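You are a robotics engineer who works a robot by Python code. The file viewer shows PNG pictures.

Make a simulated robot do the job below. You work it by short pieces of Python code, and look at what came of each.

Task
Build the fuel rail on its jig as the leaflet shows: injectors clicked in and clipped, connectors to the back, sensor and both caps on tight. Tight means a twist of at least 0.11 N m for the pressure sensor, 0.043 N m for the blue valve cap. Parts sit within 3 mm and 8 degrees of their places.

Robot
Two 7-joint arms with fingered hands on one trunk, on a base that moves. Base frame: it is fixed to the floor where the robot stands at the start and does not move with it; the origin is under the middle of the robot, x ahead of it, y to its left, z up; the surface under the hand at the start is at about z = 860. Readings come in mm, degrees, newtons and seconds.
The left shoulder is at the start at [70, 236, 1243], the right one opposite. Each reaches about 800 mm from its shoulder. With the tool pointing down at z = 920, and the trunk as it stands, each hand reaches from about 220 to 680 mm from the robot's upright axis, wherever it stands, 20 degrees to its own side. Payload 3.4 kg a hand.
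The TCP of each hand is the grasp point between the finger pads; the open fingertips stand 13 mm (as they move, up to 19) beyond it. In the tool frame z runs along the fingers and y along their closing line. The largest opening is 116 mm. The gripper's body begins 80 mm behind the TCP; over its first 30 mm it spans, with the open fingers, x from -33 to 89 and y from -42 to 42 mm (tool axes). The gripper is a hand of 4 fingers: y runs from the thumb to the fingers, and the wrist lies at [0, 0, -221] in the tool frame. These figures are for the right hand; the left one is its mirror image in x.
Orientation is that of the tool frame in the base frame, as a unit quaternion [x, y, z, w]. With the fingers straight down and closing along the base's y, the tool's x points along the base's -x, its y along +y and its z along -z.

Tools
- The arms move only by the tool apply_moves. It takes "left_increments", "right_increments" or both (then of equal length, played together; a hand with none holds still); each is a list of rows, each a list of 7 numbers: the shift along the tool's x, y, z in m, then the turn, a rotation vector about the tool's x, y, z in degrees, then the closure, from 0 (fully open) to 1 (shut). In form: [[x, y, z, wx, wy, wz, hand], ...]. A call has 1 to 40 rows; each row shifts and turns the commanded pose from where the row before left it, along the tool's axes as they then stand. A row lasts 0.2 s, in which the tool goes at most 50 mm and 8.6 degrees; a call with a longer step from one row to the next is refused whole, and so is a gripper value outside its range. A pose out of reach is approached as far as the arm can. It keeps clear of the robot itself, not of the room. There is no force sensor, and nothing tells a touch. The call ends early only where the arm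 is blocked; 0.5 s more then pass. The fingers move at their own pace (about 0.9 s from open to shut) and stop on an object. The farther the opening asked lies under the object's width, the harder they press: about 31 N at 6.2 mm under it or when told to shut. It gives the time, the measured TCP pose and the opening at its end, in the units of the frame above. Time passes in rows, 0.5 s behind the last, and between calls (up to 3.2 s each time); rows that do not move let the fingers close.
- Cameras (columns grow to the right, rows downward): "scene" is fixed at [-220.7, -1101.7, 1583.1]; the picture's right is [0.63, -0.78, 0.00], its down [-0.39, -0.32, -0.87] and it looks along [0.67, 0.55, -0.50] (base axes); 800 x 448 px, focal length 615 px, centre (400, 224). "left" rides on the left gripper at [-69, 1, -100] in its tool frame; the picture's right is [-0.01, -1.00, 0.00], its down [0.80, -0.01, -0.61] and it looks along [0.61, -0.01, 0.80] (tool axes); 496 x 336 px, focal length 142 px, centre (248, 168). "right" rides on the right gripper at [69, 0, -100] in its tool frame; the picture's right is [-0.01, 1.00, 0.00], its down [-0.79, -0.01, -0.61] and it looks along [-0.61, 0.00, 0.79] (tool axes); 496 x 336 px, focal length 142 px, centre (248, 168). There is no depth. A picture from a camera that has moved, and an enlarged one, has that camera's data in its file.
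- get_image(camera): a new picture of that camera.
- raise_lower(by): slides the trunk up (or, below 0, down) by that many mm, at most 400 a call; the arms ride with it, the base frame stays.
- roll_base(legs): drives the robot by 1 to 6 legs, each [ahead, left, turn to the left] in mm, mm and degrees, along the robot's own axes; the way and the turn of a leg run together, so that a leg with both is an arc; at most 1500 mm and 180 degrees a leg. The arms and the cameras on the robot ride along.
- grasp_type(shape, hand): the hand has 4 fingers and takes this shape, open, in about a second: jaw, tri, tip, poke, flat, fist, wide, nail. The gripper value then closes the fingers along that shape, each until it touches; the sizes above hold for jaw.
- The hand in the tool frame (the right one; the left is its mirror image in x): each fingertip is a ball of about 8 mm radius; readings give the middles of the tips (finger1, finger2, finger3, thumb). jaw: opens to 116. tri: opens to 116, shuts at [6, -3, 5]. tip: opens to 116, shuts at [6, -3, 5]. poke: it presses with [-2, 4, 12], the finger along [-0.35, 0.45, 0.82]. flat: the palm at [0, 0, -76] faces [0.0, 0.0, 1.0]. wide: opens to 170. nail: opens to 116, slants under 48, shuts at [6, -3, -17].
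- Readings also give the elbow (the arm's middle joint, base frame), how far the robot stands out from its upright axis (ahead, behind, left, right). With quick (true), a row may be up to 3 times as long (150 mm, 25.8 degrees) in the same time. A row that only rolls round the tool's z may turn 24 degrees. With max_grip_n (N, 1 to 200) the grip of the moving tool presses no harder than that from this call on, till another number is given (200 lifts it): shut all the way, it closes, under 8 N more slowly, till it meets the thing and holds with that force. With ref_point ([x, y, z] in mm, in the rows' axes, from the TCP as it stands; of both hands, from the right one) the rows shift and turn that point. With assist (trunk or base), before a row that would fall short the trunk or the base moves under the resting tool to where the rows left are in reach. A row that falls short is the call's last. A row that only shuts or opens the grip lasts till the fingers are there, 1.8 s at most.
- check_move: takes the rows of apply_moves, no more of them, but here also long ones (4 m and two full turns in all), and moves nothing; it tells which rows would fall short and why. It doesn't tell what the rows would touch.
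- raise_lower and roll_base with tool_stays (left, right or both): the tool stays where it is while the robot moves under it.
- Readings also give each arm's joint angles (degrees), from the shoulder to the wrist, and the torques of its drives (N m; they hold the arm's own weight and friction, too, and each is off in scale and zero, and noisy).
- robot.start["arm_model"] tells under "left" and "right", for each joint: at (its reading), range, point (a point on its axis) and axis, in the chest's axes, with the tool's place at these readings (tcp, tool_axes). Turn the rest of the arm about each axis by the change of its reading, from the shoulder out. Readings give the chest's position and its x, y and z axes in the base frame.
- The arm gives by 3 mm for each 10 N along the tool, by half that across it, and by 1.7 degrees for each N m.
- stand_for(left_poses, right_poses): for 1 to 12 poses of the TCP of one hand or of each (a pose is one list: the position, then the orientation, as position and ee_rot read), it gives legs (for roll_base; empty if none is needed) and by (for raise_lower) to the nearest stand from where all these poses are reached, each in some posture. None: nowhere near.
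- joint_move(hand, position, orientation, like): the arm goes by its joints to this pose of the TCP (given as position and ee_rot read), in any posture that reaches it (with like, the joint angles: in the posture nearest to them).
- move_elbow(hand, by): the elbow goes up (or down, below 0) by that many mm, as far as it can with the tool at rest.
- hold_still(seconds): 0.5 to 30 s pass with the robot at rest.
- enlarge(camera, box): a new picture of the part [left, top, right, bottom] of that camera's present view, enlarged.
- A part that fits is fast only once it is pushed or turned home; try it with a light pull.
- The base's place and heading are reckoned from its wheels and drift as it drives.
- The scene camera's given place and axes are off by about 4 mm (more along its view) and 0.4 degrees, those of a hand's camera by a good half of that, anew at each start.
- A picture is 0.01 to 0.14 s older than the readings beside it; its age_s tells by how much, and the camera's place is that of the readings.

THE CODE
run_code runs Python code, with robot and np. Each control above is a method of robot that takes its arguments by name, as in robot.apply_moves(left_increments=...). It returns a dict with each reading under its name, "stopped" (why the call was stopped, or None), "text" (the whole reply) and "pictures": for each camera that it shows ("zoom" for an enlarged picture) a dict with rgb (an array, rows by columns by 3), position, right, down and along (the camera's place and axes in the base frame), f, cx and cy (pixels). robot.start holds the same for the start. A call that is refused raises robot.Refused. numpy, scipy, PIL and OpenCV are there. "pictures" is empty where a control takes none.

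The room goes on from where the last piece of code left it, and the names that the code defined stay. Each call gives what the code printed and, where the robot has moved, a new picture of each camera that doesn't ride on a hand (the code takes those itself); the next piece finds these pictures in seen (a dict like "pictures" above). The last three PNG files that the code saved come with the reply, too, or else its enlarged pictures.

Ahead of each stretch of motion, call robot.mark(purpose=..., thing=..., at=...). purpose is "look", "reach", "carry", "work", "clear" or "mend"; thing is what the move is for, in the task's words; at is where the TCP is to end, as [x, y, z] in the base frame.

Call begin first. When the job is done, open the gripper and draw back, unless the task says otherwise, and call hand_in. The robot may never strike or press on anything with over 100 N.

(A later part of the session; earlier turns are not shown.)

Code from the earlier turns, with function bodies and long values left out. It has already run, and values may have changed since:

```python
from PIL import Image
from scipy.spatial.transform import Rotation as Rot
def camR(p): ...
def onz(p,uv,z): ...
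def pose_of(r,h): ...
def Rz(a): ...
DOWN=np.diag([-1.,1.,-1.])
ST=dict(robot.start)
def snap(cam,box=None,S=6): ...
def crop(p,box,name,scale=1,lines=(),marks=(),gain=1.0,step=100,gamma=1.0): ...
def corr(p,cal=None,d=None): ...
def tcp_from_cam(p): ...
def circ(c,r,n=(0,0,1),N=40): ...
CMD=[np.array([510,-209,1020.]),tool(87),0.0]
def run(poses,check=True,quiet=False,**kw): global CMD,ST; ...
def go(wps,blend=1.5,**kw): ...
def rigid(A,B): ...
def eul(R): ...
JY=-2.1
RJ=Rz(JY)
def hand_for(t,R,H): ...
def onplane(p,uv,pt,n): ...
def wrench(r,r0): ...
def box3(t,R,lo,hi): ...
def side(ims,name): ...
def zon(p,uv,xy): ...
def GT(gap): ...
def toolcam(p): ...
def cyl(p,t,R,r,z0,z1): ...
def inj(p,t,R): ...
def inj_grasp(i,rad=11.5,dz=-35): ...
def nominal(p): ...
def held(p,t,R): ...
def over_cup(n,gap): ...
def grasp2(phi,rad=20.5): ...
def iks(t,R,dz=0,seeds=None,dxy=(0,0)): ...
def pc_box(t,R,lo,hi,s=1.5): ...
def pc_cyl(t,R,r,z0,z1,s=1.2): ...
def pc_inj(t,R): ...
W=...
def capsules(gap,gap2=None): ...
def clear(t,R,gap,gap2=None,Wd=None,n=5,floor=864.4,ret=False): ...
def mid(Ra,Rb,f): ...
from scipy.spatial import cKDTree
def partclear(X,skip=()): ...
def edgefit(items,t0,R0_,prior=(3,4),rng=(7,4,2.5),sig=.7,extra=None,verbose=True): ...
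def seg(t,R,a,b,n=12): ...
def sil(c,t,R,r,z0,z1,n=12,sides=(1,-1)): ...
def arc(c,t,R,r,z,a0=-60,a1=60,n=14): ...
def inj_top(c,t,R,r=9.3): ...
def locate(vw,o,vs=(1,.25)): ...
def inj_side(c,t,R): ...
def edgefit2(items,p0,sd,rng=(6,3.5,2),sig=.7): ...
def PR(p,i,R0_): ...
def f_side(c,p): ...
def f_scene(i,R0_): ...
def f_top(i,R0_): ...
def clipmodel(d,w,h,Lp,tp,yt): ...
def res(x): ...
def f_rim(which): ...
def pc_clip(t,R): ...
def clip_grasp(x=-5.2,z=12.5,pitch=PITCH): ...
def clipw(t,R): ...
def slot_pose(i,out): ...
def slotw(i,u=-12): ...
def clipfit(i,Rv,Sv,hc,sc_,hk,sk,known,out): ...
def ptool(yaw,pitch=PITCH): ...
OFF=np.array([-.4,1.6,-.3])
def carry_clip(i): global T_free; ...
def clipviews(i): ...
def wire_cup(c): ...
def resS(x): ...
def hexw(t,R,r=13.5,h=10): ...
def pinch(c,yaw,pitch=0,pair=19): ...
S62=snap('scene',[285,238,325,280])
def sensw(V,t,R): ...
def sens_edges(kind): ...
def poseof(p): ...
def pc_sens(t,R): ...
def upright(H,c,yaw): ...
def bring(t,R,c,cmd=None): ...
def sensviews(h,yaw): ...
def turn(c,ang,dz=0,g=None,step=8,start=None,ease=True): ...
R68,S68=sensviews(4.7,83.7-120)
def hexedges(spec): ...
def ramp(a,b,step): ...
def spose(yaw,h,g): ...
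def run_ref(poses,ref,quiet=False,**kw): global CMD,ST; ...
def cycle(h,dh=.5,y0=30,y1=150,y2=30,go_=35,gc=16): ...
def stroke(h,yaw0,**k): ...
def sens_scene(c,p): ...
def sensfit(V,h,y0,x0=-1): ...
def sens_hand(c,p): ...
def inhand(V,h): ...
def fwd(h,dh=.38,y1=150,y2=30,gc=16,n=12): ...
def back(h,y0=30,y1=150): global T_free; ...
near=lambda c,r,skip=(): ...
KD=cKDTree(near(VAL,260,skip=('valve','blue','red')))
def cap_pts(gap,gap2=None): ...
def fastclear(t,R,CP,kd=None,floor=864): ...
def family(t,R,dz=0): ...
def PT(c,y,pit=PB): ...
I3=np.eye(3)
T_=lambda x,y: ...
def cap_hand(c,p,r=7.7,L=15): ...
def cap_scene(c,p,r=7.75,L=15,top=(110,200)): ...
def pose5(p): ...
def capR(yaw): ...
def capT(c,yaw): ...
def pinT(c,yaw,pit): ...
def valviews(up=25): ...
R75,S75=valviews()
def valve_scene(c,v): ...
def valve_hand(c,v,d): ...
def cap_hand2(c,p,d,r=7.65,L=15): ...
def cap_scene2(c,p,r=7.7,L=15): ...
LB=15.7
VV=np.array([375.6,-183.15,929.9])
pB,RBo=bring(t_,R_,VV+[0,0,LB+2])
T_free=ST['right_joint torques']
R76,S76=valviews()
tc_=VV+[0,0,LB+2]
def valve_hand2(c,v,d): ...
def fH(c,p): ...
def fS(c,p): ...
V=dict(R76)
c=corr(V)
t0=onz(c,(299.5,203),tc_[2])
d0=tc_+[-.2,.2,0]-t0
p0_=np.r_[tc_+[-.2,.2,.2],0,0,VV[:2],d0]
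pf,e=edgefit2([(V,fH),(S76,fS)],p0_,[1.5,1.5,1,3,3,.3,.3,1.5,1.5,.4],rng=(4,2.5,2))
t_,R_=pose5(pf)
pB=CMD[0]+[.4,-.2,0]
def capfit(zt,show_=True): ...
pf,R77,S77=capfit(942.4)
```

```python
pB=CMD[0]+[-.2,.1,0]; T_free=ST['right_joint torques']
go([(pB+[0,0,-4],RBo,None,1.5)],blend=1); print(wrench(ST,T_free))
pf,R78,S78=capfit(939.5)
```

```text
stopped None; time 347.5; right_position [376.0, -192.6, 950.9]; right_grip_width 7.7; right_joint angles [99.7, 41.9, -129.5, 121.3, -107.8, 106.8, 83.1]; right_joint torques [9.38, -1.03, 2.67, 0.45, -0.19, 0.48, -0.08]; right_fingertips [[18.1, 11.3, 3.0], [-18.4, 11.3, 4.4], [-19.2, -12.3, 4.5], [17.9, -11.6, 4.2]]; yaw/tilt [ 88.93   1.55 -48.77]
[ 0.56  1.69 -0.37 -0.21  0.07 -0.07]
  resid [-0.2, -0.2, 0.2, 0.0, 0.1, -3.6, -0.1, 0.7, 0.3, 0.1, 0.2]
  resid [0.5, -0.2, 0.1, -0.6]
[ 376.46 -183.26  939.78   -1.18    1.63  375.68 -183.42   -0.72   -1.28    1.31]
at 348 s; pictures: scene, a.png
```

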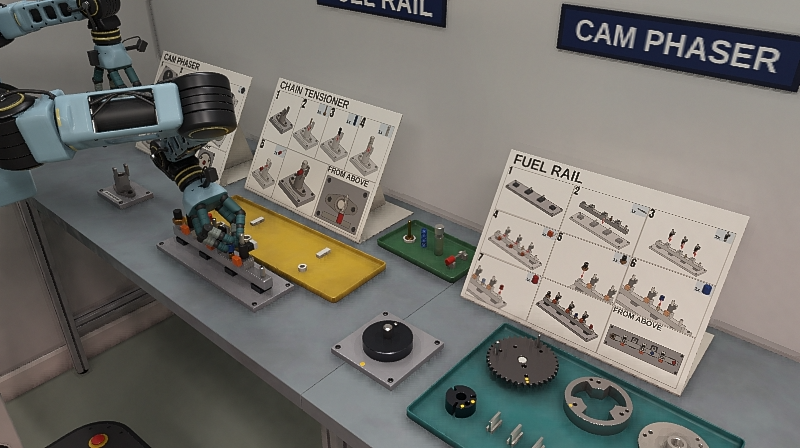

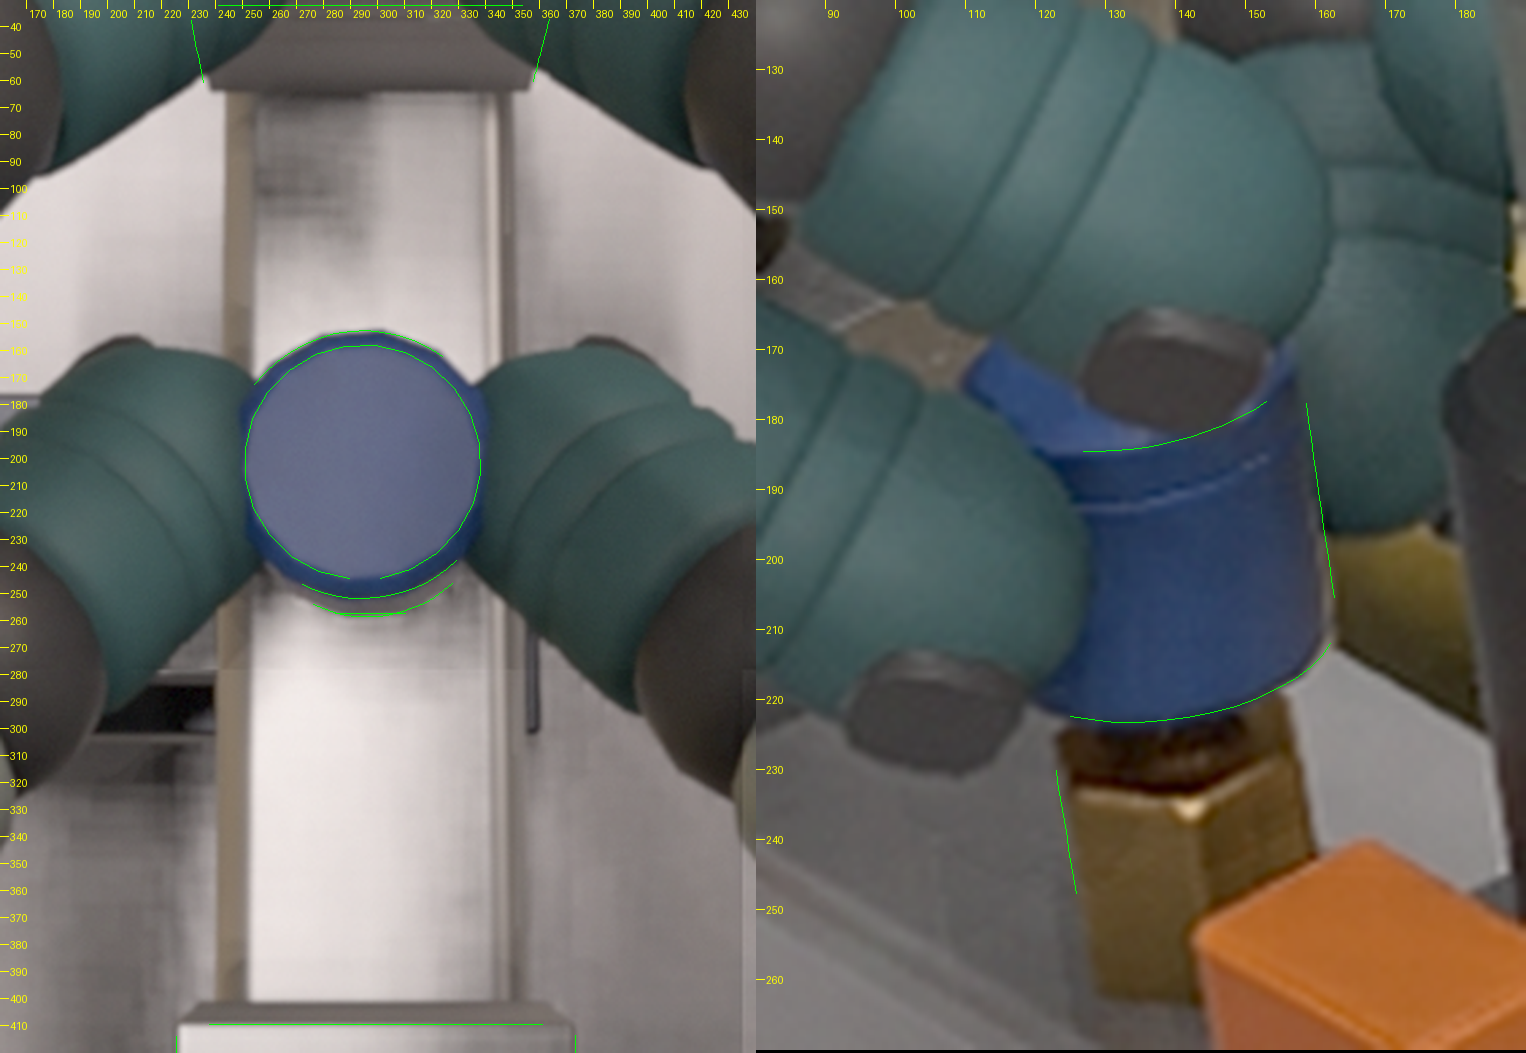

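```python
def rot3(y,p_,r_): return Rz(y)@Rot.from_euler('y',p_,degrees=True).as_matrix()@Rot.from_euler('x',r_,degrees=True).as_matrix()@DOWN
capC=cKDTree(pc_cyl(np.r_[VV[:2],939.8],I3,7.8,-21,0,1.))
TIP={'f2':(-19,1),'f3':(-19,-1),'f1':(19,1),'th':(19,-1)}
def tip_tool(nm,gap): x,s_=TIP[nm]; return np.array([x,s_*(gap/2+8),4.5])
CPG={g:cap_pts(g) for g in (0,15,30,50,75,100)}
def orbit_clear(nm,gap,R,rad=11,zs=(941,),n=8):
    P_,r_,nms=CPG[gap]; Q=(P_-tip_tool(nm,gap))@R.T; own=np.char.startswith(nms,nm+'tip'); best=(99,'')
    for z_ in zs:
        for a in np.arange(n)*2*np.pi/n:
            X=Q+[VV[0]+rad*np.cos(a),VV[1]+rad*np.sin(a),z_]
            d=np.minimum(KD.query(X)[0],X[:,2]-864)-r_; d2=np.where(own,99,capC.query(X+[0,0,939.8+7-z_])[0]-r_); d=np.minimum(d,d2); i=d.argmin()
            if d[i]<best[0]: best=(d[i],nms[i])
            if best[0]<0: return best
    return best
import time; t0=time.time(); res_=[]
for nm in ('f2','f3'):
    sg=1 if nm=='f2' else -1
    for gap in (15,30,50,75,100):
        for y in range(-30,211,15):
            for p_ in (0,15,30,45):
                for r_ in (0,15,30,45):
                    R=rot3(y,p_,-sg*r_)
                    cl=orbit_clear(nm,gap,R)
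                    if cl[0]>3: res_.append((round(cl[0],1),str(cl[1]),nm,gap,y,p_,-sg*r_))
print(time.time()-t0,len(res_)); res_.sort(reverse=True)
for r_ in res_[:45]: print(r_, 'tilt %.0f'%np.degrees(np.arccos(-rot3(*r_[4:])[2,2])))
```

```text
37.07297229766846 280
(np.float64(15.0), 'f2tip', 'f3', 75, 15, 15, 0) tilt 15
(np.float64(14.7), 'f2mid', 'f2', 100, -15, 15, -15) tilt 21
(np.float64(14.4), 'f2mid', 'f3', 75, 0, 15, 0) tilt 15
(np.float64(14.4), 'f2mid', 'f2', 75, 180, 15, 0) tilt 15
(np.float64(14.2), 'f3mid', 'f3', 100, 180, 15, 15) tilt 21
(np.float64(14.1), 'f2mid', 'f2', 100, 15, 15, 0) tilt 15
(np.float64(13.5), 'f3mid', 'f3', 100, 180, 30, 15) tilt 33
(np.float64(13.5), 'f3mid', 'f3', 75, 0, 30, 0) tilt 30
(np.float64(13.5), 'f2mid', 'f2', 100, 15, 30, 0) tilt 30
(np.float64(13.5), 'f2mid', 'f2', 100, 0, 30, -15) tilt 33
(np.float64(13.5), 'f2mid', 'f2', 100, -15, 30, -15) tilt 33
(np.float64(13.5), 'f2mid', 'f2', 75, 180, 30, 0) tilt 30
(np.float64(13.3), 'f3mid', 'f3', 75, -15, 15, 0) tilt 15
(np.float64(13.3), 'f2mid', 'f2', 100, 0, 15, -15) tilt 21
(np.float64(13.3), 'f1mid', 'f2', 100, -30, 30, -15) tilt 33
(np.float64(13.1), 'f3mid', 'f3', 75, -15, 30, 0) tilt 30
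(np.float64(13.0), 'f2tip', 'f3', 100, 15, 15, 15) tilt 21
(np.float64(12.6), 'f1tip', 'f2', 100, -15, 0, -15) tilt 15
(np.float64(12.3), 'f1tip', 'f3', 75, -15, 0, 0) tilt 0
(np.float64(12.1), 'thtip', 'f3', 100, 180, 0, 15) tilt 15
(np.float64(12.1), 'thtip', 'f3', 75, 0, 0, 0) tilt 0
(np.float64(12.1), 'f2mid', 'f2', 75, -30, 30, 0) tilt 30
(np.float64(12.1), 'f1tip', 'f2', 100, 0, 0, -15) tilt 15
(np.float64(12.1), 'f1tip', 'f2', 75, 180, 0, 0) tilt 0
(np.float64(11.9), 'thtip', 'f3', 100, 165, 30, 15) tilt 33
(np.float64(11.9), 'thtip', 'f3', 100, 15, 0, 15) tilt 15
(np.float64(11.9), 'thtip', 'f3', 75, 15, 0, 0) tilt 0
(np.float64(11.9), 'f1tip', 'f2', 100, 15, 0, -15) tilt 15
(np.float64(11.8), 'f2knuckle', 'f3', 75, 15, 30, 0) tilt 30
(np.float64(11.7), 'f1tip', 'f2', 100, -30, 15, -15) tilt 21
(np.float64(11.7), 'f1tip', 'f2', 75, -30, 15, 0) tilt 15
(np.float64(11.4), 'f3prox', 'f3', 75, 30, 30, 0) tilt 30
(np.float64(11.4), 'f3knuckle', 'f2', 75, 165, 30, 0) tilt 30
(np.float64(11.3), 'thtip', 'f3', 100, 165, 0, 15) tilt 15
(np.float64(11.3), 'thtip', 'f3', 100, 30, 30, 15) tilt 33
(np.float64(11.3), 'f3knuckle', 'f3', 75, 180, 30, 15) tilt 33
(np.float64(11.3), 'f1knuckle', 'f2', 75, -15, 30, -15) tilt 33
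(np.float64(11.1), 'f3tip', 'f2', 100, -15, 0, 0) tilt 0
(np.float64(11.1), 'f2tip', 'f3', 100, 165, 30, 0) tilt 30
(np.float64(11.0), 'thtip', 'f3', 100, 165, 15, 15) tilt 21
(np.float64(11.0), 'f2mid', 'f2', 100, 15, 30, -15) tilt 33
(np.float64(10.9), 'f2knuckle', 'f2', 100, 15, 15, -15) tilt 21
(np.float64(10.9), 'f2knuckle', 'f2', 100, -15, 30, 0) tilt 30
(np.float64(10.9), 'f1mid', 'f2', 100, 30, 30, 0) tilt 30
(np.float64(10.7), 'f1tip', 'f2', 75, 165, 15, 0) tilt 15
at 348 s; pictures: none, as the robot has not moved
```

```python
CPG.update({g:cap_pts(g) for g in (60,90,116)})
def padtilt(nm,gap,R):
    cs={n_:(a,b) for n_,a,b,_ in capsules(gap)}; a,b=cs[nm+'tip']; d=(a-b)/np.linalg.norm(a-b); s_=TIP[nm][1]
    n_=np.array([0,-s_*d[2],s_*d[1]]); nail=np.cos(np.radians(47))*d-np.sin(np.radians(47))*n_
    return 9*(R@nail)[2],np.degrees(np.arccos(-(R@d)[2]))
t0=time.time(); res_=[]
for nm in ('f2','f3','f1'):
    sg=TIP[nm][1]
    for gap in (60,90,116):
        for y in range(-45,226,15):
            for p_ in (-30,-15,0,15,30,45):
                for r_ in (0,10,20,30):
                    R=rot3(y,p_,sg*r_); nz,dt=padtilt(nm,gap,R)
                    if nz<-3.2 or dt>45: continue
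                    cl=orbit_clear(nm,gap,R,zs=(938.5,))
                    if cl[0]>2: res_.append((round(float(cl[0]),1),str(cl[1]),nm,gap,y,p_,sg*r_,round(float(nz),1),round(float(dt))))
print(time.time()-t0,len(res_)); res_.sort(reverse=True)
for r_ in res_[:40]: print(r_)
Ls=snap('scene',[80,40,160,120]); crop(Ls,[0,0,480,480],'a.png',2.5,gamma=.7,step=0)
```

```text
23.227842569351196 36
(6.4, 'thtip', 'f3', 116, 195, -30, -10, -2.5, 38)
(6.4, 'f2tip', 'f1', 116, 15, 30, 10, -2.5, 38)
(5.6, 'thtip', 'f1', 116, -15, -30, 10, -2.5, 38)
(5.6, 'f3tip', 'f2', 116, -15, -30, 10, -2.5, 38)
(5.6, 'f2tip', 'f3', 116, 165, 30, -10, -2.5, 38)
(5.6, 'f1tip', 'f2', 116, -30, -30, 10, -2.5, 38)
(5.4, 'f1mid', 'f2', 116, 15, 30, 10, -2.5, 38)
(4.6, 'f3mid', 'f2', 116, 0, 30, 10, -2.5, 38)
(4.6, 'f3knuckle', 'f3', 116, 195, -15, -10, -2.8, 28)
(4.6, 'f1tip', 'f2', 116, -30, -15, 20, -1.3, 37)
(4.6, 'f1tip', 'f2', 116, -30, -15, 10, -2.8, 28)
(4.6, 'f1tip', 'f2', 90, -30, -15, 20, -2.8, 28)
(4.6, 'f1knuckle', 'f1', 116, 15, 15, 10, -2.8, 28)
(4.4, 'f1tip', 'f2', 116, 150, -15, 10, -2.8, 28)
(4.2, 'f3knuckle', 'f3', 116, 180, 30, -10, -2.5, 38)
(4.2, 'f2knuckle', 'f2', 116, -15, -15, 10, -2.8, 28)
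(4.2, 'f1knuckle', 'f1', 116, 0, -30, 10, -2.5, 38)
(4.0, 'thknuckle', 'f3', 116, 165, 15, -10, -2.8, 28)
(4.0, 'f2knuckle', 'f1', 116, -15, -15, 10, -2.8, 28)
(3.6, 'f1tip', 'f2', 116, 150, -30, 10, -2.5, 38)
(3.6, 'f1knuckle', 'f2', 116, 15, 15, 10, -2.8, 28)
(3.0, 'thtip', 'f3', 116, 210, -15, -20, -1.3, 37)
(3.0, 'f2tip', 'f1', 116, 30, 15, 20, -1.3, 37)
(2.6, 'f3tip', 'f2', 90, -30, -30, 20, -2.6, 38)
(2.5, 'thtip', 'f2', 116, -30, -30, 20, -1.2, 44)
(2.3, 'thtip', 'f3', 116, 30, -30, -10, -2.5, 38)
(2.3, 'thtip', 'f3', 116, 30, -30, -20, -1.2, 44)
(2.3, 'thtip', 'f3', 90, 30, -30, -20, -2.6, 38)
(2.3, 'f2tip', 'f1', 116, 210, 30, 20, -1.2, 44)
(2.3, 'f2tip', 'f1', 116, 210, 30, 10, -2.5, 38)
(2.3, 'f2tip', 'f1', 90, 210, 30, 20, -2.6, 38)
(2.1, 'thtip', 'f3', 116, 210, -15, -10, -2.8, 28)
(2.1, 'thtip', 'f3', 90, 210, -15, -20, -2.8, 28)
(2.1, 'f2tip', 'f1', 116, 30, 15, 10, -2.8, 28)
(2.1, 'f2tip', 'f1', 90, 30, 15, 20, -2.8, 28)
(2.1, 'f2prox', 'f2', 90, -30, 0, 20, -2.9, 24)
at 348 s; pictures: a.png
```

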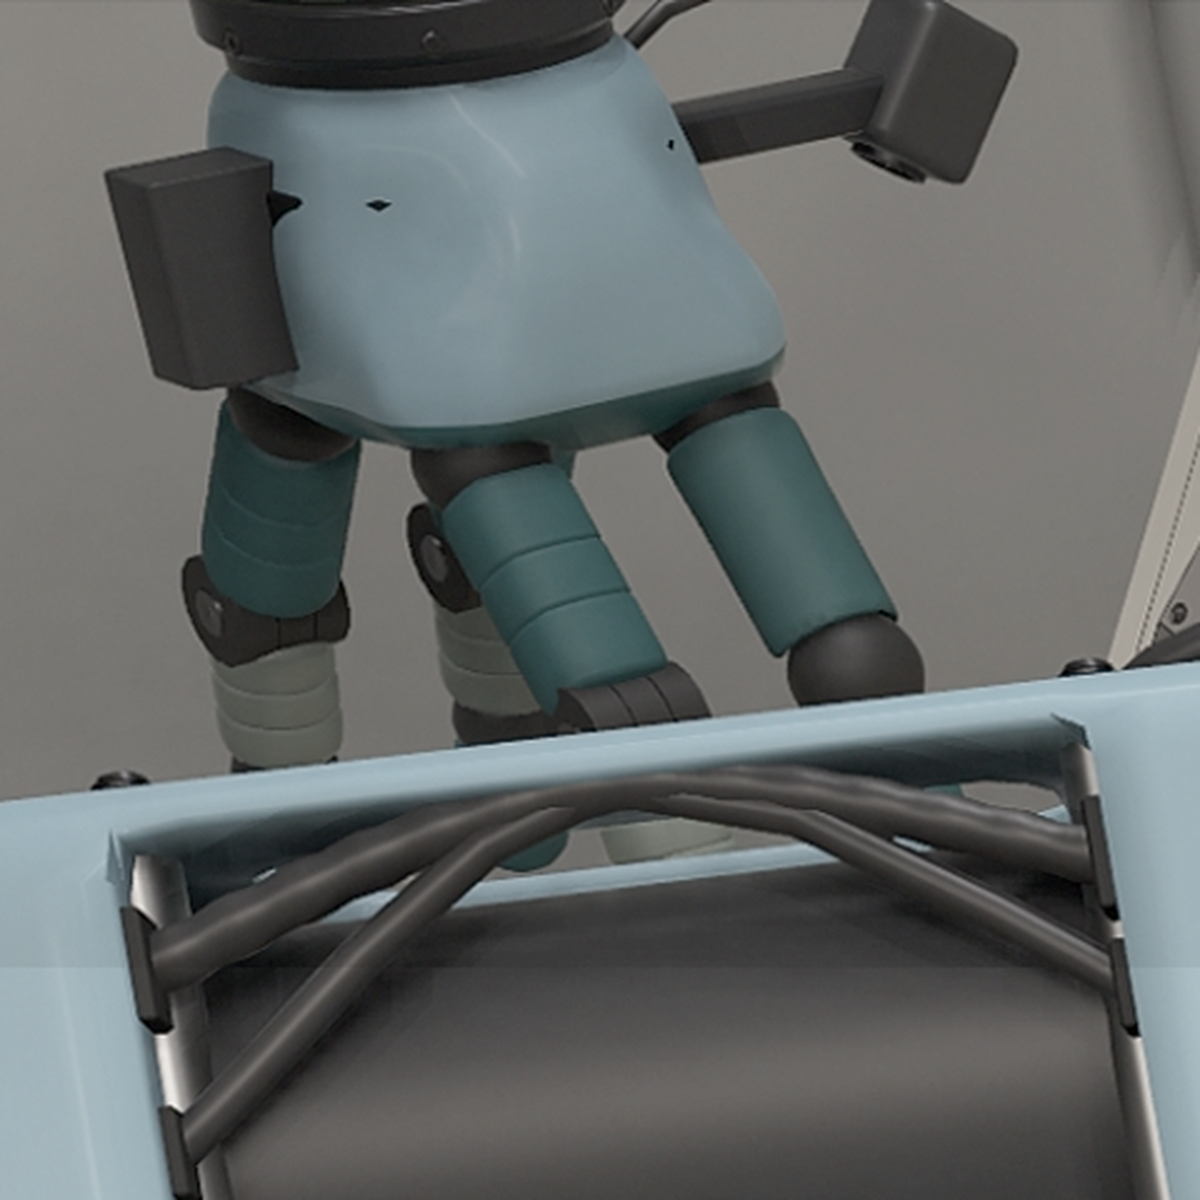

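```python
CPG.update({g:cap_pts(g) for g in (20,40,50,60,70,80)})
res_=[]
for nm in ('f2','f3'):
    sg=TIP[nm][1]
    for gap in (20,30,40,50,60,70,80):
        for y in list(range(-20,111,10)):
            for p_ in (10,20,30,40):
                for r_ in (0,10):
                    R=rot3(y,p_,-sg*r_); c5=orbit_clear(nm,gap,R,rad=5.5,zs=(941,))
                    if c5[0]>6:
                        c11=orbit_clear(nm,gap,R,rad=11,zs=(938.5,)); res_.append((round(float(c5[0]),1),round(float(c11[0]),1),str(c11[1]),nm,gap,y,p_,-sg*r_,np.round(padtilt(nm,gap,R)).tolist()))
res_.sort(key=lambda a:-a[1])
for r_ in res_[:30]: print(r_)
print('large yaw'); 
for r_ in [a for a in res_ if a[5]>=40][:15]: print(r_)
side([crop(S68,[40,100,120,200],None,9,gamma=.5,step=10),crop(S62,[120,20,200,110],None,10,gamma=.5,step=10)],'a.png')
```

```text
(15.7, 15.0, 'thtip', 'f3', 80, 10, 10, 0, [-6.0, 10.0])
(14.9, 13.5, 'f3mid', 'f3', 80, 20, 20, 0, [-6.0, 20.0])
(14.6, 13.3, 'f2mid', 'f2', 80, -10, 20, -10, [-7.0, 22.0])
(14.6, 13.3, 'f3mid', 'f3', 80, 10, 20, 10, [-7.0, 22.0])
(13.2, 13.2, 'f2mid', 'f2', 80, -20, 30, -10, [-6.0, 32.0])
(13.2, 13.2, 'f2mid', 'f2', 80, -10, 30, -10, [-6.0, 32.0])
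(13.2, 13.2, 'f3mid', 'f3', 80, 10, 30, 10, [-6.0, 32.0])
(14.9, 13.1, 'f2mid', 'f2', 80, 20, 20, 0, [-6.0, 20.0])
(14.9, 12.9, 'f2tip', 'f3', 80, -10, 20, 0, [-6.0, 20.0])
(13.5, 12.9, 'f2tip', 'f3', 80, -10, 30, 0, [-5.0, 30.0])
(13.2, 12.8, 'f3mid', 'f3', 80, 0, 30, 10, [-6.0, 32.0])
(13.5, 12.8, 'f3mid', 'f3', 80, 20, 30, 0, [-5.0, 30.0])
(14.6, 12.6, 'f1knuckle', 'f2', 80, -20, 20, -10, [-7.0, 22.0])
(15.4, 12.5, 'f1knuckle', 'f2', 80, -20, 10, -10, [-7.0, 14.0])
(13.2, 12.5, 'f2mid', 'f2', 80, 0, 30, -10, [-6.0, 32.0])
(13.5, 12.4, 'f2mid', 'f2', 80, 20, 30, 0, [-5.0, 30.0])
(13.2, 12.3, 'thmid', 'f3', 80, 20, 30, 10, [-6.0, 32.0])
(14.9, 11.9, 'f2mid', 'f3', 70, 0, 20, 0, [-6.0, 20.0])
(13.5, 11.9, 'f2tip', 'f3', 70, 0, 30, 0, [-6.0, 30.0])
(14.6, 11.8, 'f3mid', 'f3', 80, 0, 20, 10, [-7.0, 22.0])
(15.7, 11.7, 'f2mid', 'f3', 70, 0, 10, 0, [-7.0, 11.0])
(11.6, 11.6, 'f3mid', 'f3', 70, 0, 40, 0, [-5.0, 40.0])
(11.6, 11.6, 'f3mid', 'f3', 80, -10, 40, 0, [-5.0, 40.0])
(15.7, 11.5, 'f2tip', 'f3', 70, -10, 10, 0, [-7.0, 11.0])
(11.4, 11.4, 'f2mid', 'f2', 80, -20, 40, -10, [-6.0, 41.0])
(11.4, 11.4, 'f2mid', 'f2', 80, -10, 40, -10, [-6.0, 41.0])
(11.4, 11.4, 'f2mid', 'f2', 80, 0, 40, -10, [-6.0, 41.0])
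(15.7, 11.4, 'f1tip', 'f3', 80, -10, 10, 0, [-6.0, 10.0])
(11.4, 11.4, 'f3mid', 'f3', 80, 0, 40, 10, [-6.0, 41.0])
(11.4, 11.4, 'f3mid', 'f3', 80, 10, 40, 10, [-6.0, 41.0])
large yaw
(11.6, 6.4, 'thtip', 'f3', 60, 40, 40, 0, [-5.0, 41.0])
(11.2, 6.4, 'thtip', 'f3', 70, 40, 40, 10, [-6.0, 42.0])
(11.4, 6.4, 'thtip', 'f3', 80, 40, 40, 10, [-6.0, 41.0])
(11.5, 5.9, 'f1tip', 'f2', 80, 40, 20, 0, [-6.0, 20.0])
(11.4, 5.9, 'thtip', 'f3', 80, 40, 20, 0, [-6.0, 20.0])
(11.4, 5.7, 'thtip', 'f3', 70, 40, 30, 0, [-6.0, 30.0])
(11.3, 5.4, 'thtip', 'f3', 60, 40, 30, 0, [-6.0, 31.0])
(10.5, 5.3, 'f2knuckle', 'f2', 80, 40, 30, 0, [-5.0, 30.0])
(11.2, 5.3, 'f3prox', 'f3', 70, 40, 40, 0, [-5.0, 40.0])
(11.1, 5.2, 'thtip', 'f3', 70, 40, 20, 0, [-6.0, 20.0])
(11.2, 5.2, 'thtip', 'f3', 80, 40, 30, 10, [-6.0, 32.0])
(10.6, 5.0, 'thmid', 'f3', 60, 40, 40, 10, [-6.0, 43.0])
(10.0, 4.7, 'thmid', 'f3', 50, 40, 30, 0, [-6.0, 32.0])
(10.7, 4.6, 'f2tip', 'f3', 50, 40, 40, 0, [-6.0, 42.0])
(9.9, 4.2, 'f2knuckle', 'f2', 70, 40, 20, 0, [-6.0, 20.0])
at 348 s; pictures: a.png
```

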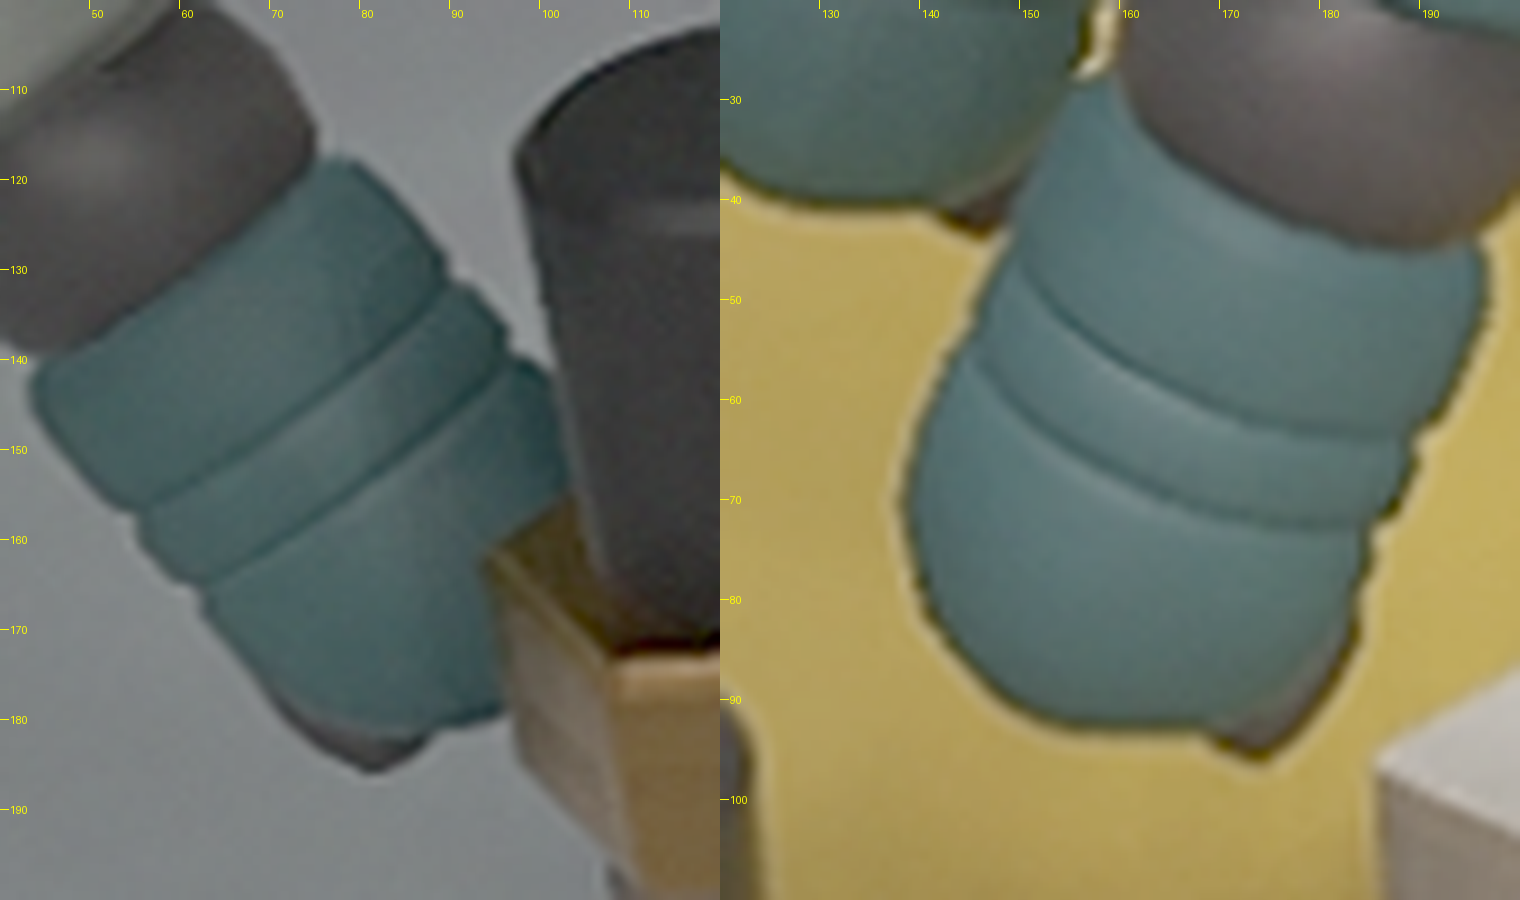

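```python
Lv=snap('left',[120,110,380,290],S=4) if 0 else snap('left',[130,110,370,270])
cL=corr(Lv); RL=camR(Lv)@np.diag([1,1,1])
tl,Rl=pose_of(ST,'left'); M=np.diag([-1,1,1])
ln=[]
for n_,a,b,rr in capsules(116):
    if n_[:2] in('f1','f2','f3','th') and ('tip' in n_ or 'mid' in n_ or 'knu' in n_):
        X=tl+Rl@M@a; ln.append(circ(X,rr,cL['position']-X))
crop(Lv,[0,0,1440,960],'a.png',1.2,gamma=.6,step=0,lines=ln)
def naildepth(nm,gap,R):
    cs={n_:(a,b) for n_,a,b,_ in capsules(gap)}; a,b=cs[nm+'tip']; d=(a-b)/np.linalg.norm(a-b); s_=TIP[nm][1]; n_=np.array([0,-s_*d[2],s_*d[1]])
    return min((R@(6.4*d-7.8*n_+[k,0,0]))[2] for k in(-2.5,2.5))
for nm,sg in (('f2',1),('f3',-1)):
  for p_ in (10,20,30):
    for r_ in (0,5,10):
        print(nm,p_,r_,'nail %.1f'%naildepth(nm,116,rot3(0,p_,sg*r_)),[(y,round(float(orbit_clear(nm,116,rot3(y,p_,sg*r_),5.5,(940,))[0])),round(float(orbit_clear(nm,116,rot3(y,p_,sg*r_),11,(938.5,))[0]))) for y in range(-20,41,10)])
```

```text
f2 10 0 nail -4.6 [(-20, 9, 3), (-10, 10, 5), (0, 12, 7), (10, 14, 9), (20, 14, 9), (30, 10, 5), (40, 5, -1)]
f2 10 5 nail -3.8 [(-20, 4, -1), (-10, 6, 0), (0, 8, 2), (10, 10, 5), (20, 10, 5), (30, 6, 1), (40, 1, -4)]
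f2 10 10 nail -3.0 [(-20, 0, -1), (-10, 1, -2), (0, 3, -1), (10, 6, 1), (20, 6, 2), (30, 2, -2), (40, -2, -2)]
f2 20 0 nail -4.9 [(-20, 8, 3), (-10, 11, 6), (0, 14, 9), (10, 15, 12), (20, 15, 9), (30, 11, 5), (40, 7, 2)]
f2 20 5 nail -4.1 [(-20, 3, -2), (-10, 6, 1), (0, 10, 5), (10, 14, 9), (20, 11, 6), (30, 8, 2), (40, 4, 0)]
f2 20 10 nail -3.3 [(-20, -1, -6), (-10, 2, -3), (0, 6, 0), (10, 8, 4), (20, 7, 3), (30, 4, -1), (40, 1, -3)]
f2 30 0 nail -5.0 [(-20, 8, 2), (-10, 13, 7), (0, 13, 11), (10, 13, 13), (20, 13, 10), (30, 12, 7), (40, 10, 5)]
f2 30 5 nail -4.3 [(-20, 3, -2), (-10, 9, 3), (0, 13, 7), (10, 13, 10), (20, 12, 7), (30, 10, 4), (40, 7, 2)]
f2 30 10 nail -3.5 [(-20, 0, -4), (-10, 5, -1), (0, 9, 5), (10, 9, 5), (20, 9, 4), (30, 7, 1), (40, 4, -1)]
f3 10 0 nail -4.6 [(-20, -8, -7), (-10, -8, -8), (0, -9, -8), (10, -4, -5), (20, 9, 4), (30, 9, 3), (40, 6, 2)]
f3 10 5 nail -3.8 [(-20, -9, -9), (-10, -8, -9), (0, -9, -9), (10, -6, -8), (20, 5, -1), (30, 5, 0), (40, 6, 2)]
f3 10 10 nail -3.0 [(-20, -10, -9), (-10, -9, -9), (0, -9, -9), (10, -7, -8), (20, 1, -1), (30, 2, -2), (40, 5, 0)]
f3 20 0 nail -4.9 [(-20, -8, -7), (-10, -8, -8), (0, -8, -8), (10, -4, -5), (20, 7, 2), (30, 5, -1), (40, 3, -2)]
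f3 20 5 nail -4.1 [(-20, -8, -7), (-10, -8, -9), (0, -10, -9), (10, -5, -8), (20, 3, -3), (30, 0, -5), (40, 0, -2)]
f3 20 10 nail -3.3 [(-20, -9, -9), (-10, -9, -9), (0, -9, -9), (10, -6, -8), (20, -2, 0), (30, -1, -4), (40, -2, -6)]
f3 30 0 nail -5.0 [(-20, -4, -4), (-10, -8, -8), (0, -7, -8), (10, -4, -7), (20, 6, 0), (30, 2, -1), (40, -1, -6)]
f3 30 5 nail -4.3 [(-20, -8, -7), (-10, -8, -9), (0, -9, -9), (10, -5, -8), (20, 2, 0), (30, -2, -6), (40, -2, -3)]
f3 30 10 nail -3.5 [(-20, -8, -8), (-10, -9, -9), (0, -9, -9), (10, -6, -8), (20, -1, -4), (30, 0, -2), (40, -4, -3)]
at 348 s; pictures: a.png
```

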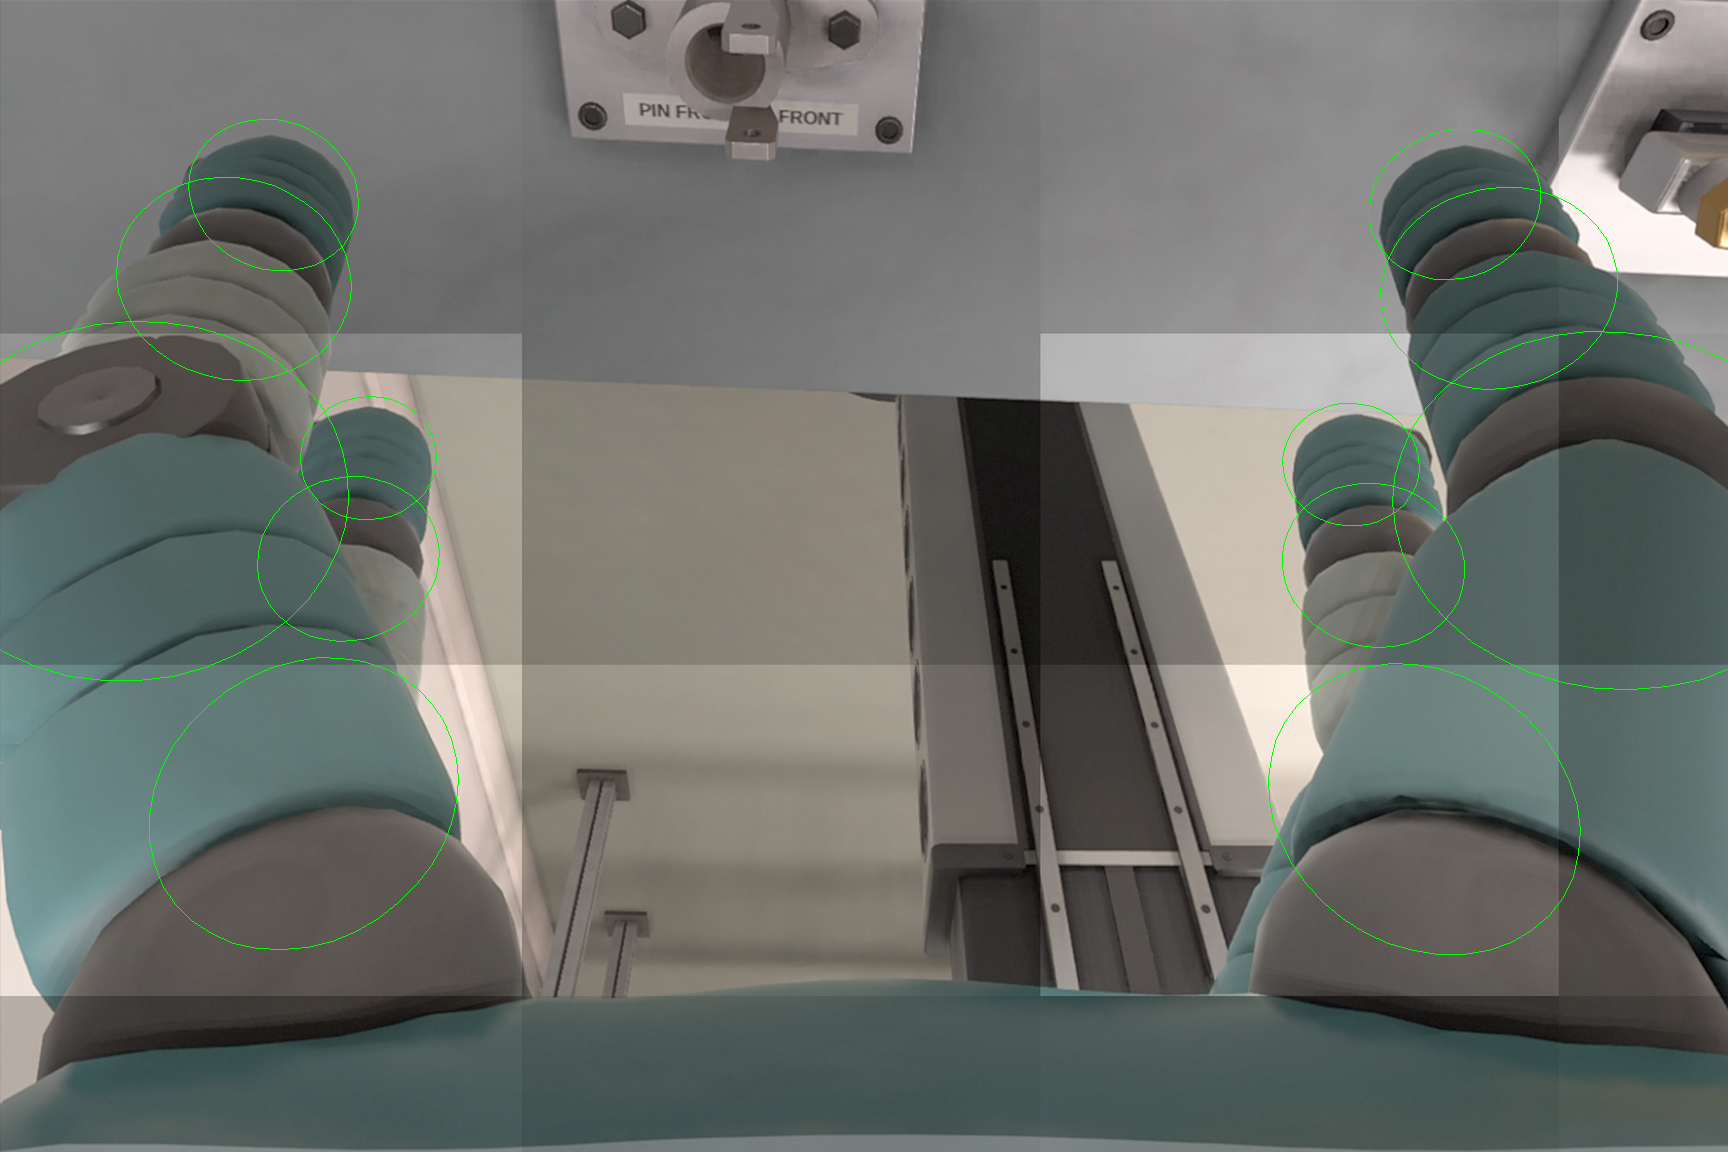

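```python
cC_=CMD[0]+CMD[1]@np.array([-14.8,-.6,.1]); print(cC_)
ps=[(CMD[0]+[0,0,-1.0],CMD[1],CMD[2])]; ps+=turn(cC_,-12,-.2,step=4,start=ps[0])
print([clear(a+OFF+[.5,-.9,.6],b,7,8,Wd={k:v for k,v in W.items() if k!='valve'},n=1) for a,b,c in ps])
robot.mark(purpose='work',thing='blue valve cap',at=list(ps[-1][0]))
run(ps); print(wrench(ST,T_free))
R79,S79=valviews()
side([crop(R79,[160,30,440,420],None,2.7,gamma=.65,step=10),crop(S79,[80,120,190,270],None,7,gamma=.6,step=10,lines=cyl(S79,np.r_[376.2,-183.3,939.8],I3,7.76,-LB,0))],'a.png')
```

```text
[ 378.14 -183.48  938.34]
[[(4.3, 'f3mid', 'inj2')], [(5.1, 'thtip', 'inj3')], [(3.7, 'thtip', 'inj3')], [(2.5, 'thtip', 'inj3')], [(1.9, 'thtip', 'inj3')]]
stopped None; time 349.3; right_position [373.8, -192.1, 948.1]; right_grip_width 7.6; right_joint angles [98.0, 41.1, -127.2, 114.4, -99.9, 107.4, 87.6]; right_joint torques [10.04, -0.62, 2.95, 0.33, 0.16, 1.1, -0.08]; right_fingertips [[18.1, 11.3, 3.0], [-18.4, 11.3, 4.4], [-19.2, -12.3, 4.5], [17.9, -11.6, 4.2]]; yaw/tilt [ 81.24  10.57 -47.9 ]
[-0.24  1.27  3.29 -0.08  0.19 -0.2 ]
at 349 s; pictures: scene, a.png
```

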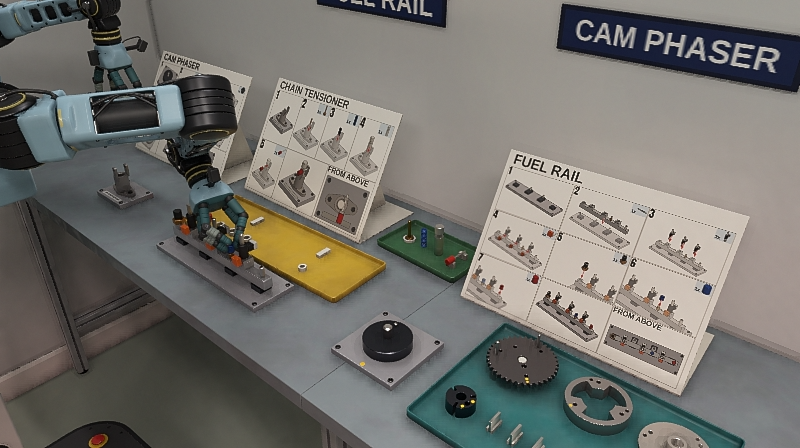

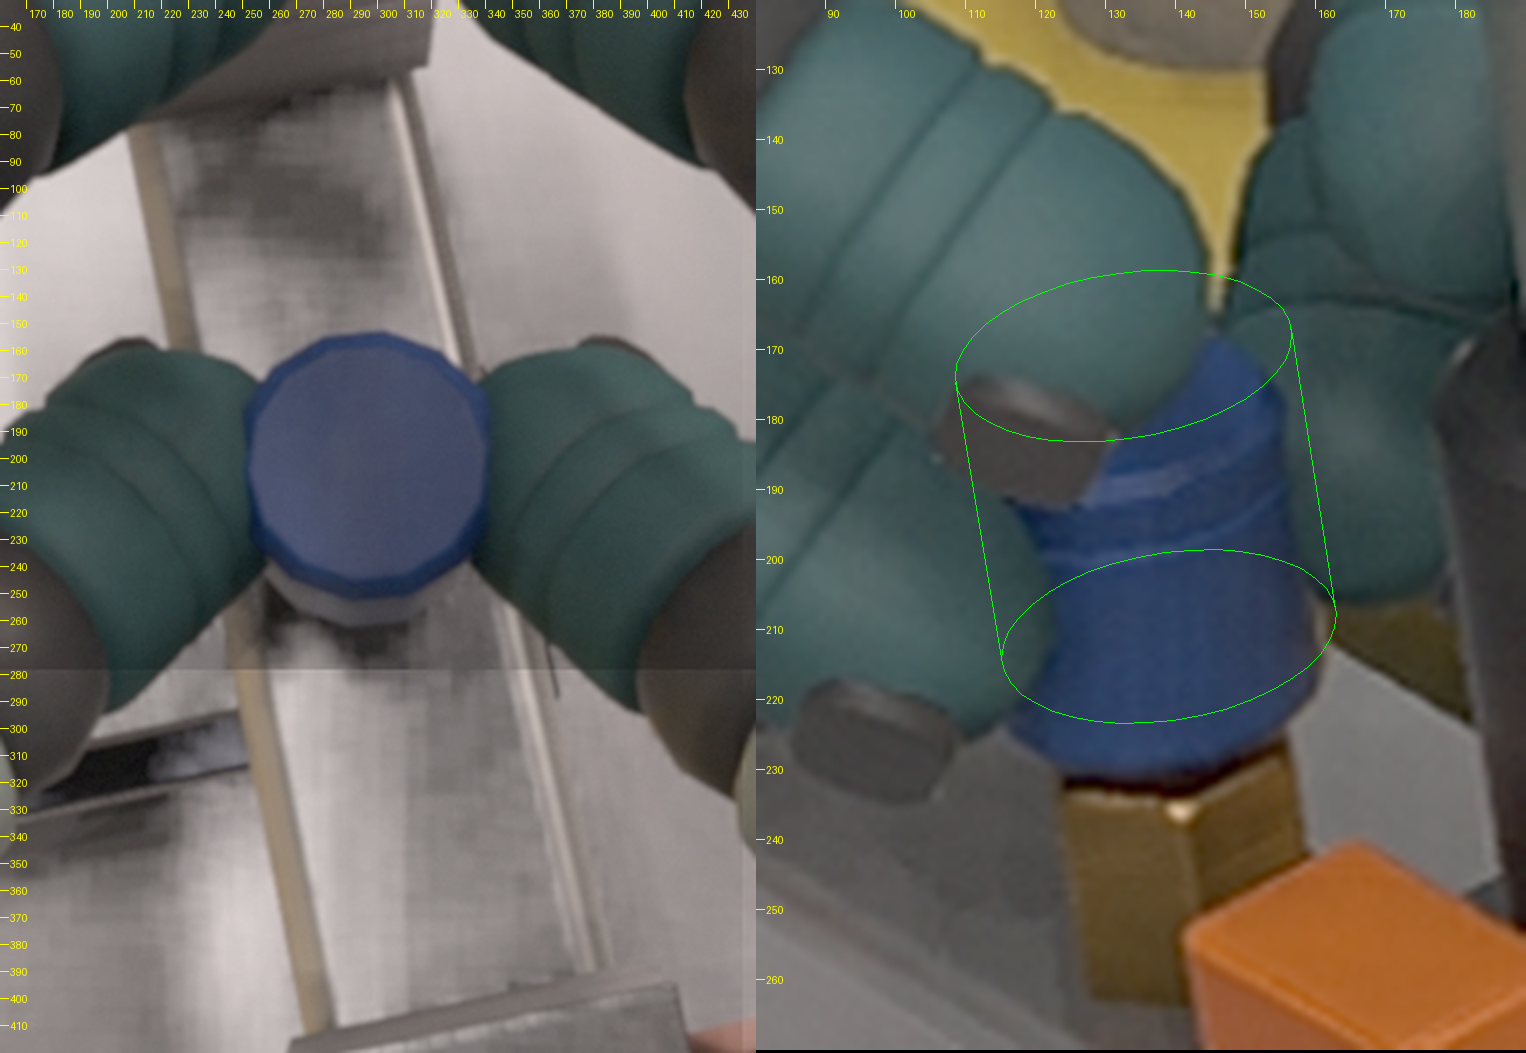

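```python
def fS(c,p):
    t,R=pose5(p[:5]); return sil(c,t,R,7.76,-LB+1,-9,sides=(1,))+[arc(c,t,R,7.76,-LB,-30,70),arc(c,t,R,7.76,-.9,5,50)]
def valve_hand3(c,v,d):
    t=np.r_[v[:2],0]-d; R=Rz(JY); return [seg(t,R,[-8,-32.3,906],[8,-32.3,906]),seg(t,R,[-10,32.3,926.2],[10,32.3,926.2]),seg(t,R,[-12,33,926],[-12,35,926])]
c=corr(R79); tc=np.r_[375.6,-183.2,936.8]; t0=onz(c,(295,202),936.8); d0=tc-t0; print(d0)
fH3=lambda c,p: cap_hand2(c,p[:5],p[7:10],7.76,LB)+valve_hand3(c,p[5:7],p[7:10])
p_,e=edgefit2([(R79,fH3),(S79,fS)],np.r_[tc,0,0,VV[:2],d0],[1,1,1,3,3,.3,.3,1.5,1.5,1],rng=(4,3,2)); print(p_)
side([crop(R79,[160,30,440,420],None,2.7,gamma=.65,step=10,lines=fH3(c,p_)),crop(S79,[80,120,190,270],None,7,gamma=.6,step=10,lines=fS(corr(S79),p_)+[circ(np.r_[VV[:2],918.6],6.6,N=6)])],'a.png')
tp,tR=tcp_from_cam(R79); tp=tp+p_[7:10]; print(tp-CMD[0], tp+tR@[-19,0,4.3])
Wv={k:v+[-.7,-.3,0] for k,v in W.items() if k in('inj2','inj3','cup2','cup3','clip2','clip3','rail','pins','tabs')}
for dz in (0,-1.5,-3):
    print(dz,[(da,clear(*[x for x in turn(p_[:2],da,dz,start=(tp,tR,0),ease=False,step=99)[-1][:2]],7,8,Wd=Wv,n=1)[0]) for da in (-4,.01,4,8,12)])
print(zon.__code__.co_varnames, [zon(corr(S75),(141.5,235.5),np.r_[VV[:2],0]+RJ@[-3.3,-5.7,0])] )
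```

```text
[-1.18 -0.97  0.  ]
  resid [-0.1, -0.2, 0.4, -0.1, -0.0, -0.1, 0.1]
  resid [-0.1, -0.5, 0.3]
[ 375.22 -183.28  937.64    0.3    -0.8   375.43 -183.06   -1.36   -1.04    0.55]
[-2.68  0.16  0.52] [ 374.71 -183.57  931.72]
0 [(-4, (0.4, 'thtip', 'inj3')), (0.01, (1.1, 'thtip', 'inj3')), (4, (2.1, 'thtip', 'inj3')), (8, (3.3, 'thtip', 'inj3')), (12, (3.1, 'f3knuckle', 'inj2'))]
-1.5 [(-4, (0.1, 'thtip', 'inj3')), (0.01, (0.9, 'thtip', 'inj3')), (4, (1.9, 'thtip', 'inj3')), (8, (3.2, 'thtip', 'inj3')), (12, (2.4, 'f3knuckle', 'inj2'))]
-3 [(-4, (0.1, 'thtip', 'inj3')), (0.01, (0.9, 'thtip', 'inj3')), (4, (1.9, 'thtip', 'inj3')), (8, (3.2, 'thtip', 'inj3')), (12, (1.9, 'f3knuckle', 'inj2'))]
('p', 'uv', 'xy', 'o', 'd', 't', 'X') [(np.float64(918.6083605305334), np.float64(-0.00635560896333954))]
at 349 s; pictures: a.png
```

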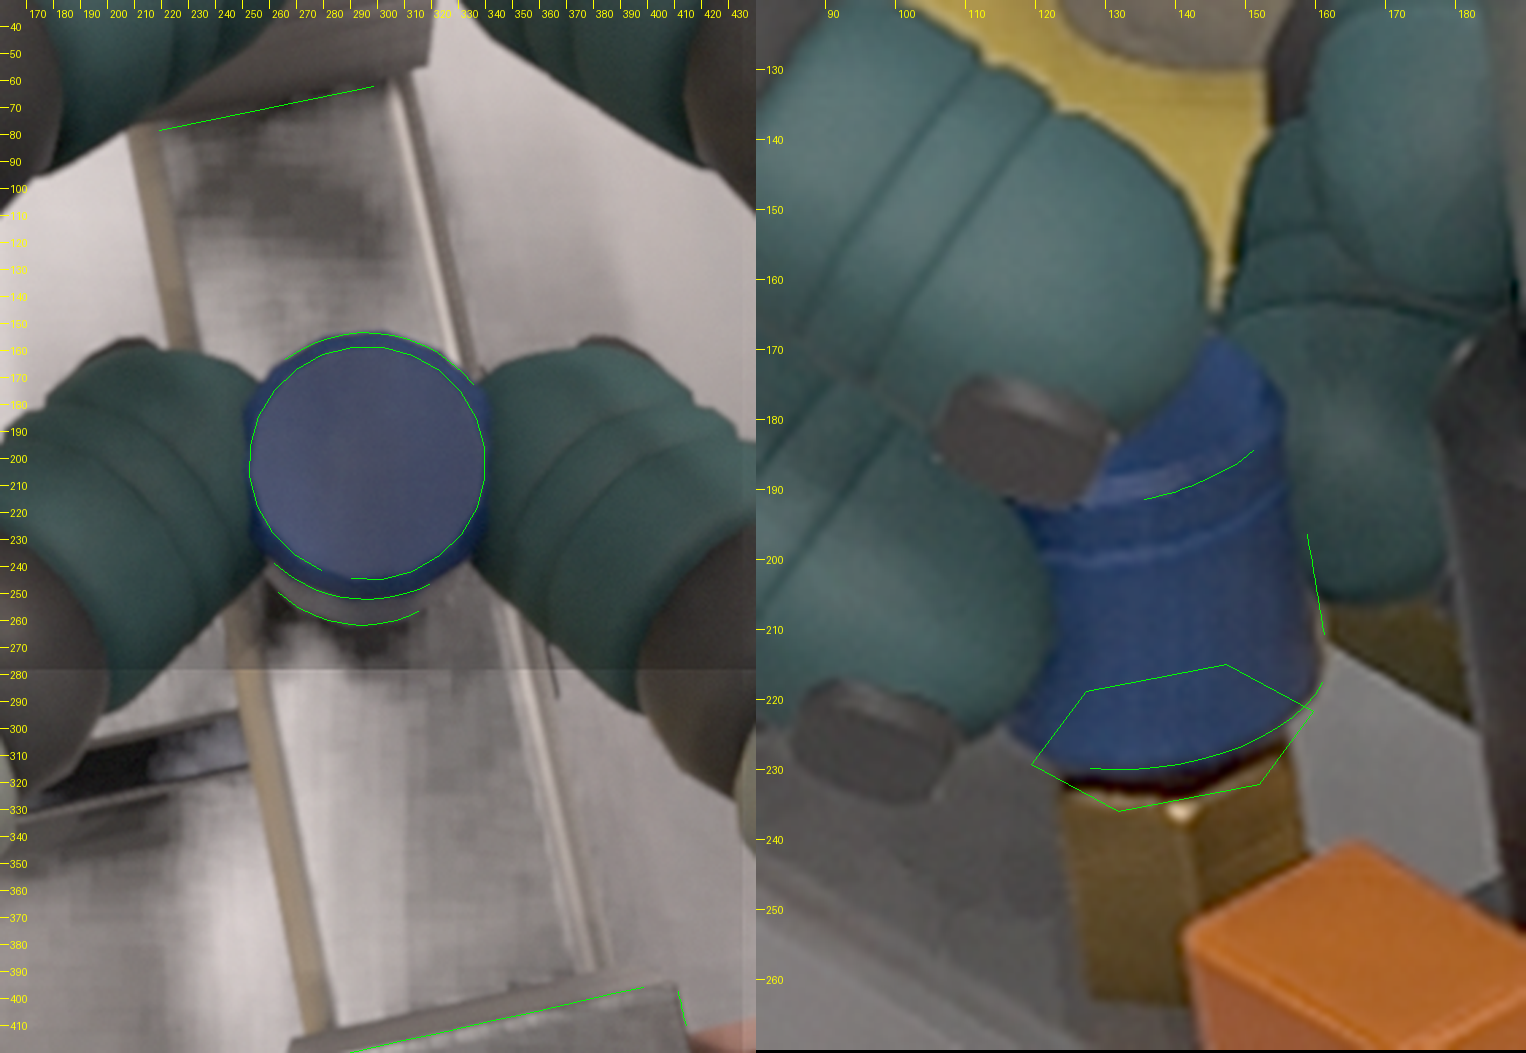

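```python
Rv,Sv=valviews()
a=robot.get_image(camera='scene')['pictures']['scene']
b=robot.get_image(camera='right')['pictures']['right']
Image.fromarray(a['rgb']).save('s.png')
Image.fromarray(b['rgb']).resize((992,672)).save('r.png')
side([crop(Rv,[0,0,600,540],None,1.6,gamma=.65,step=50),crop(Sv,[0,0,264,276],None,3.5,gamma=.6,step=20)],'a.png')
```

```text
at 349 s; pictures: s.png, r.png, a.png
```

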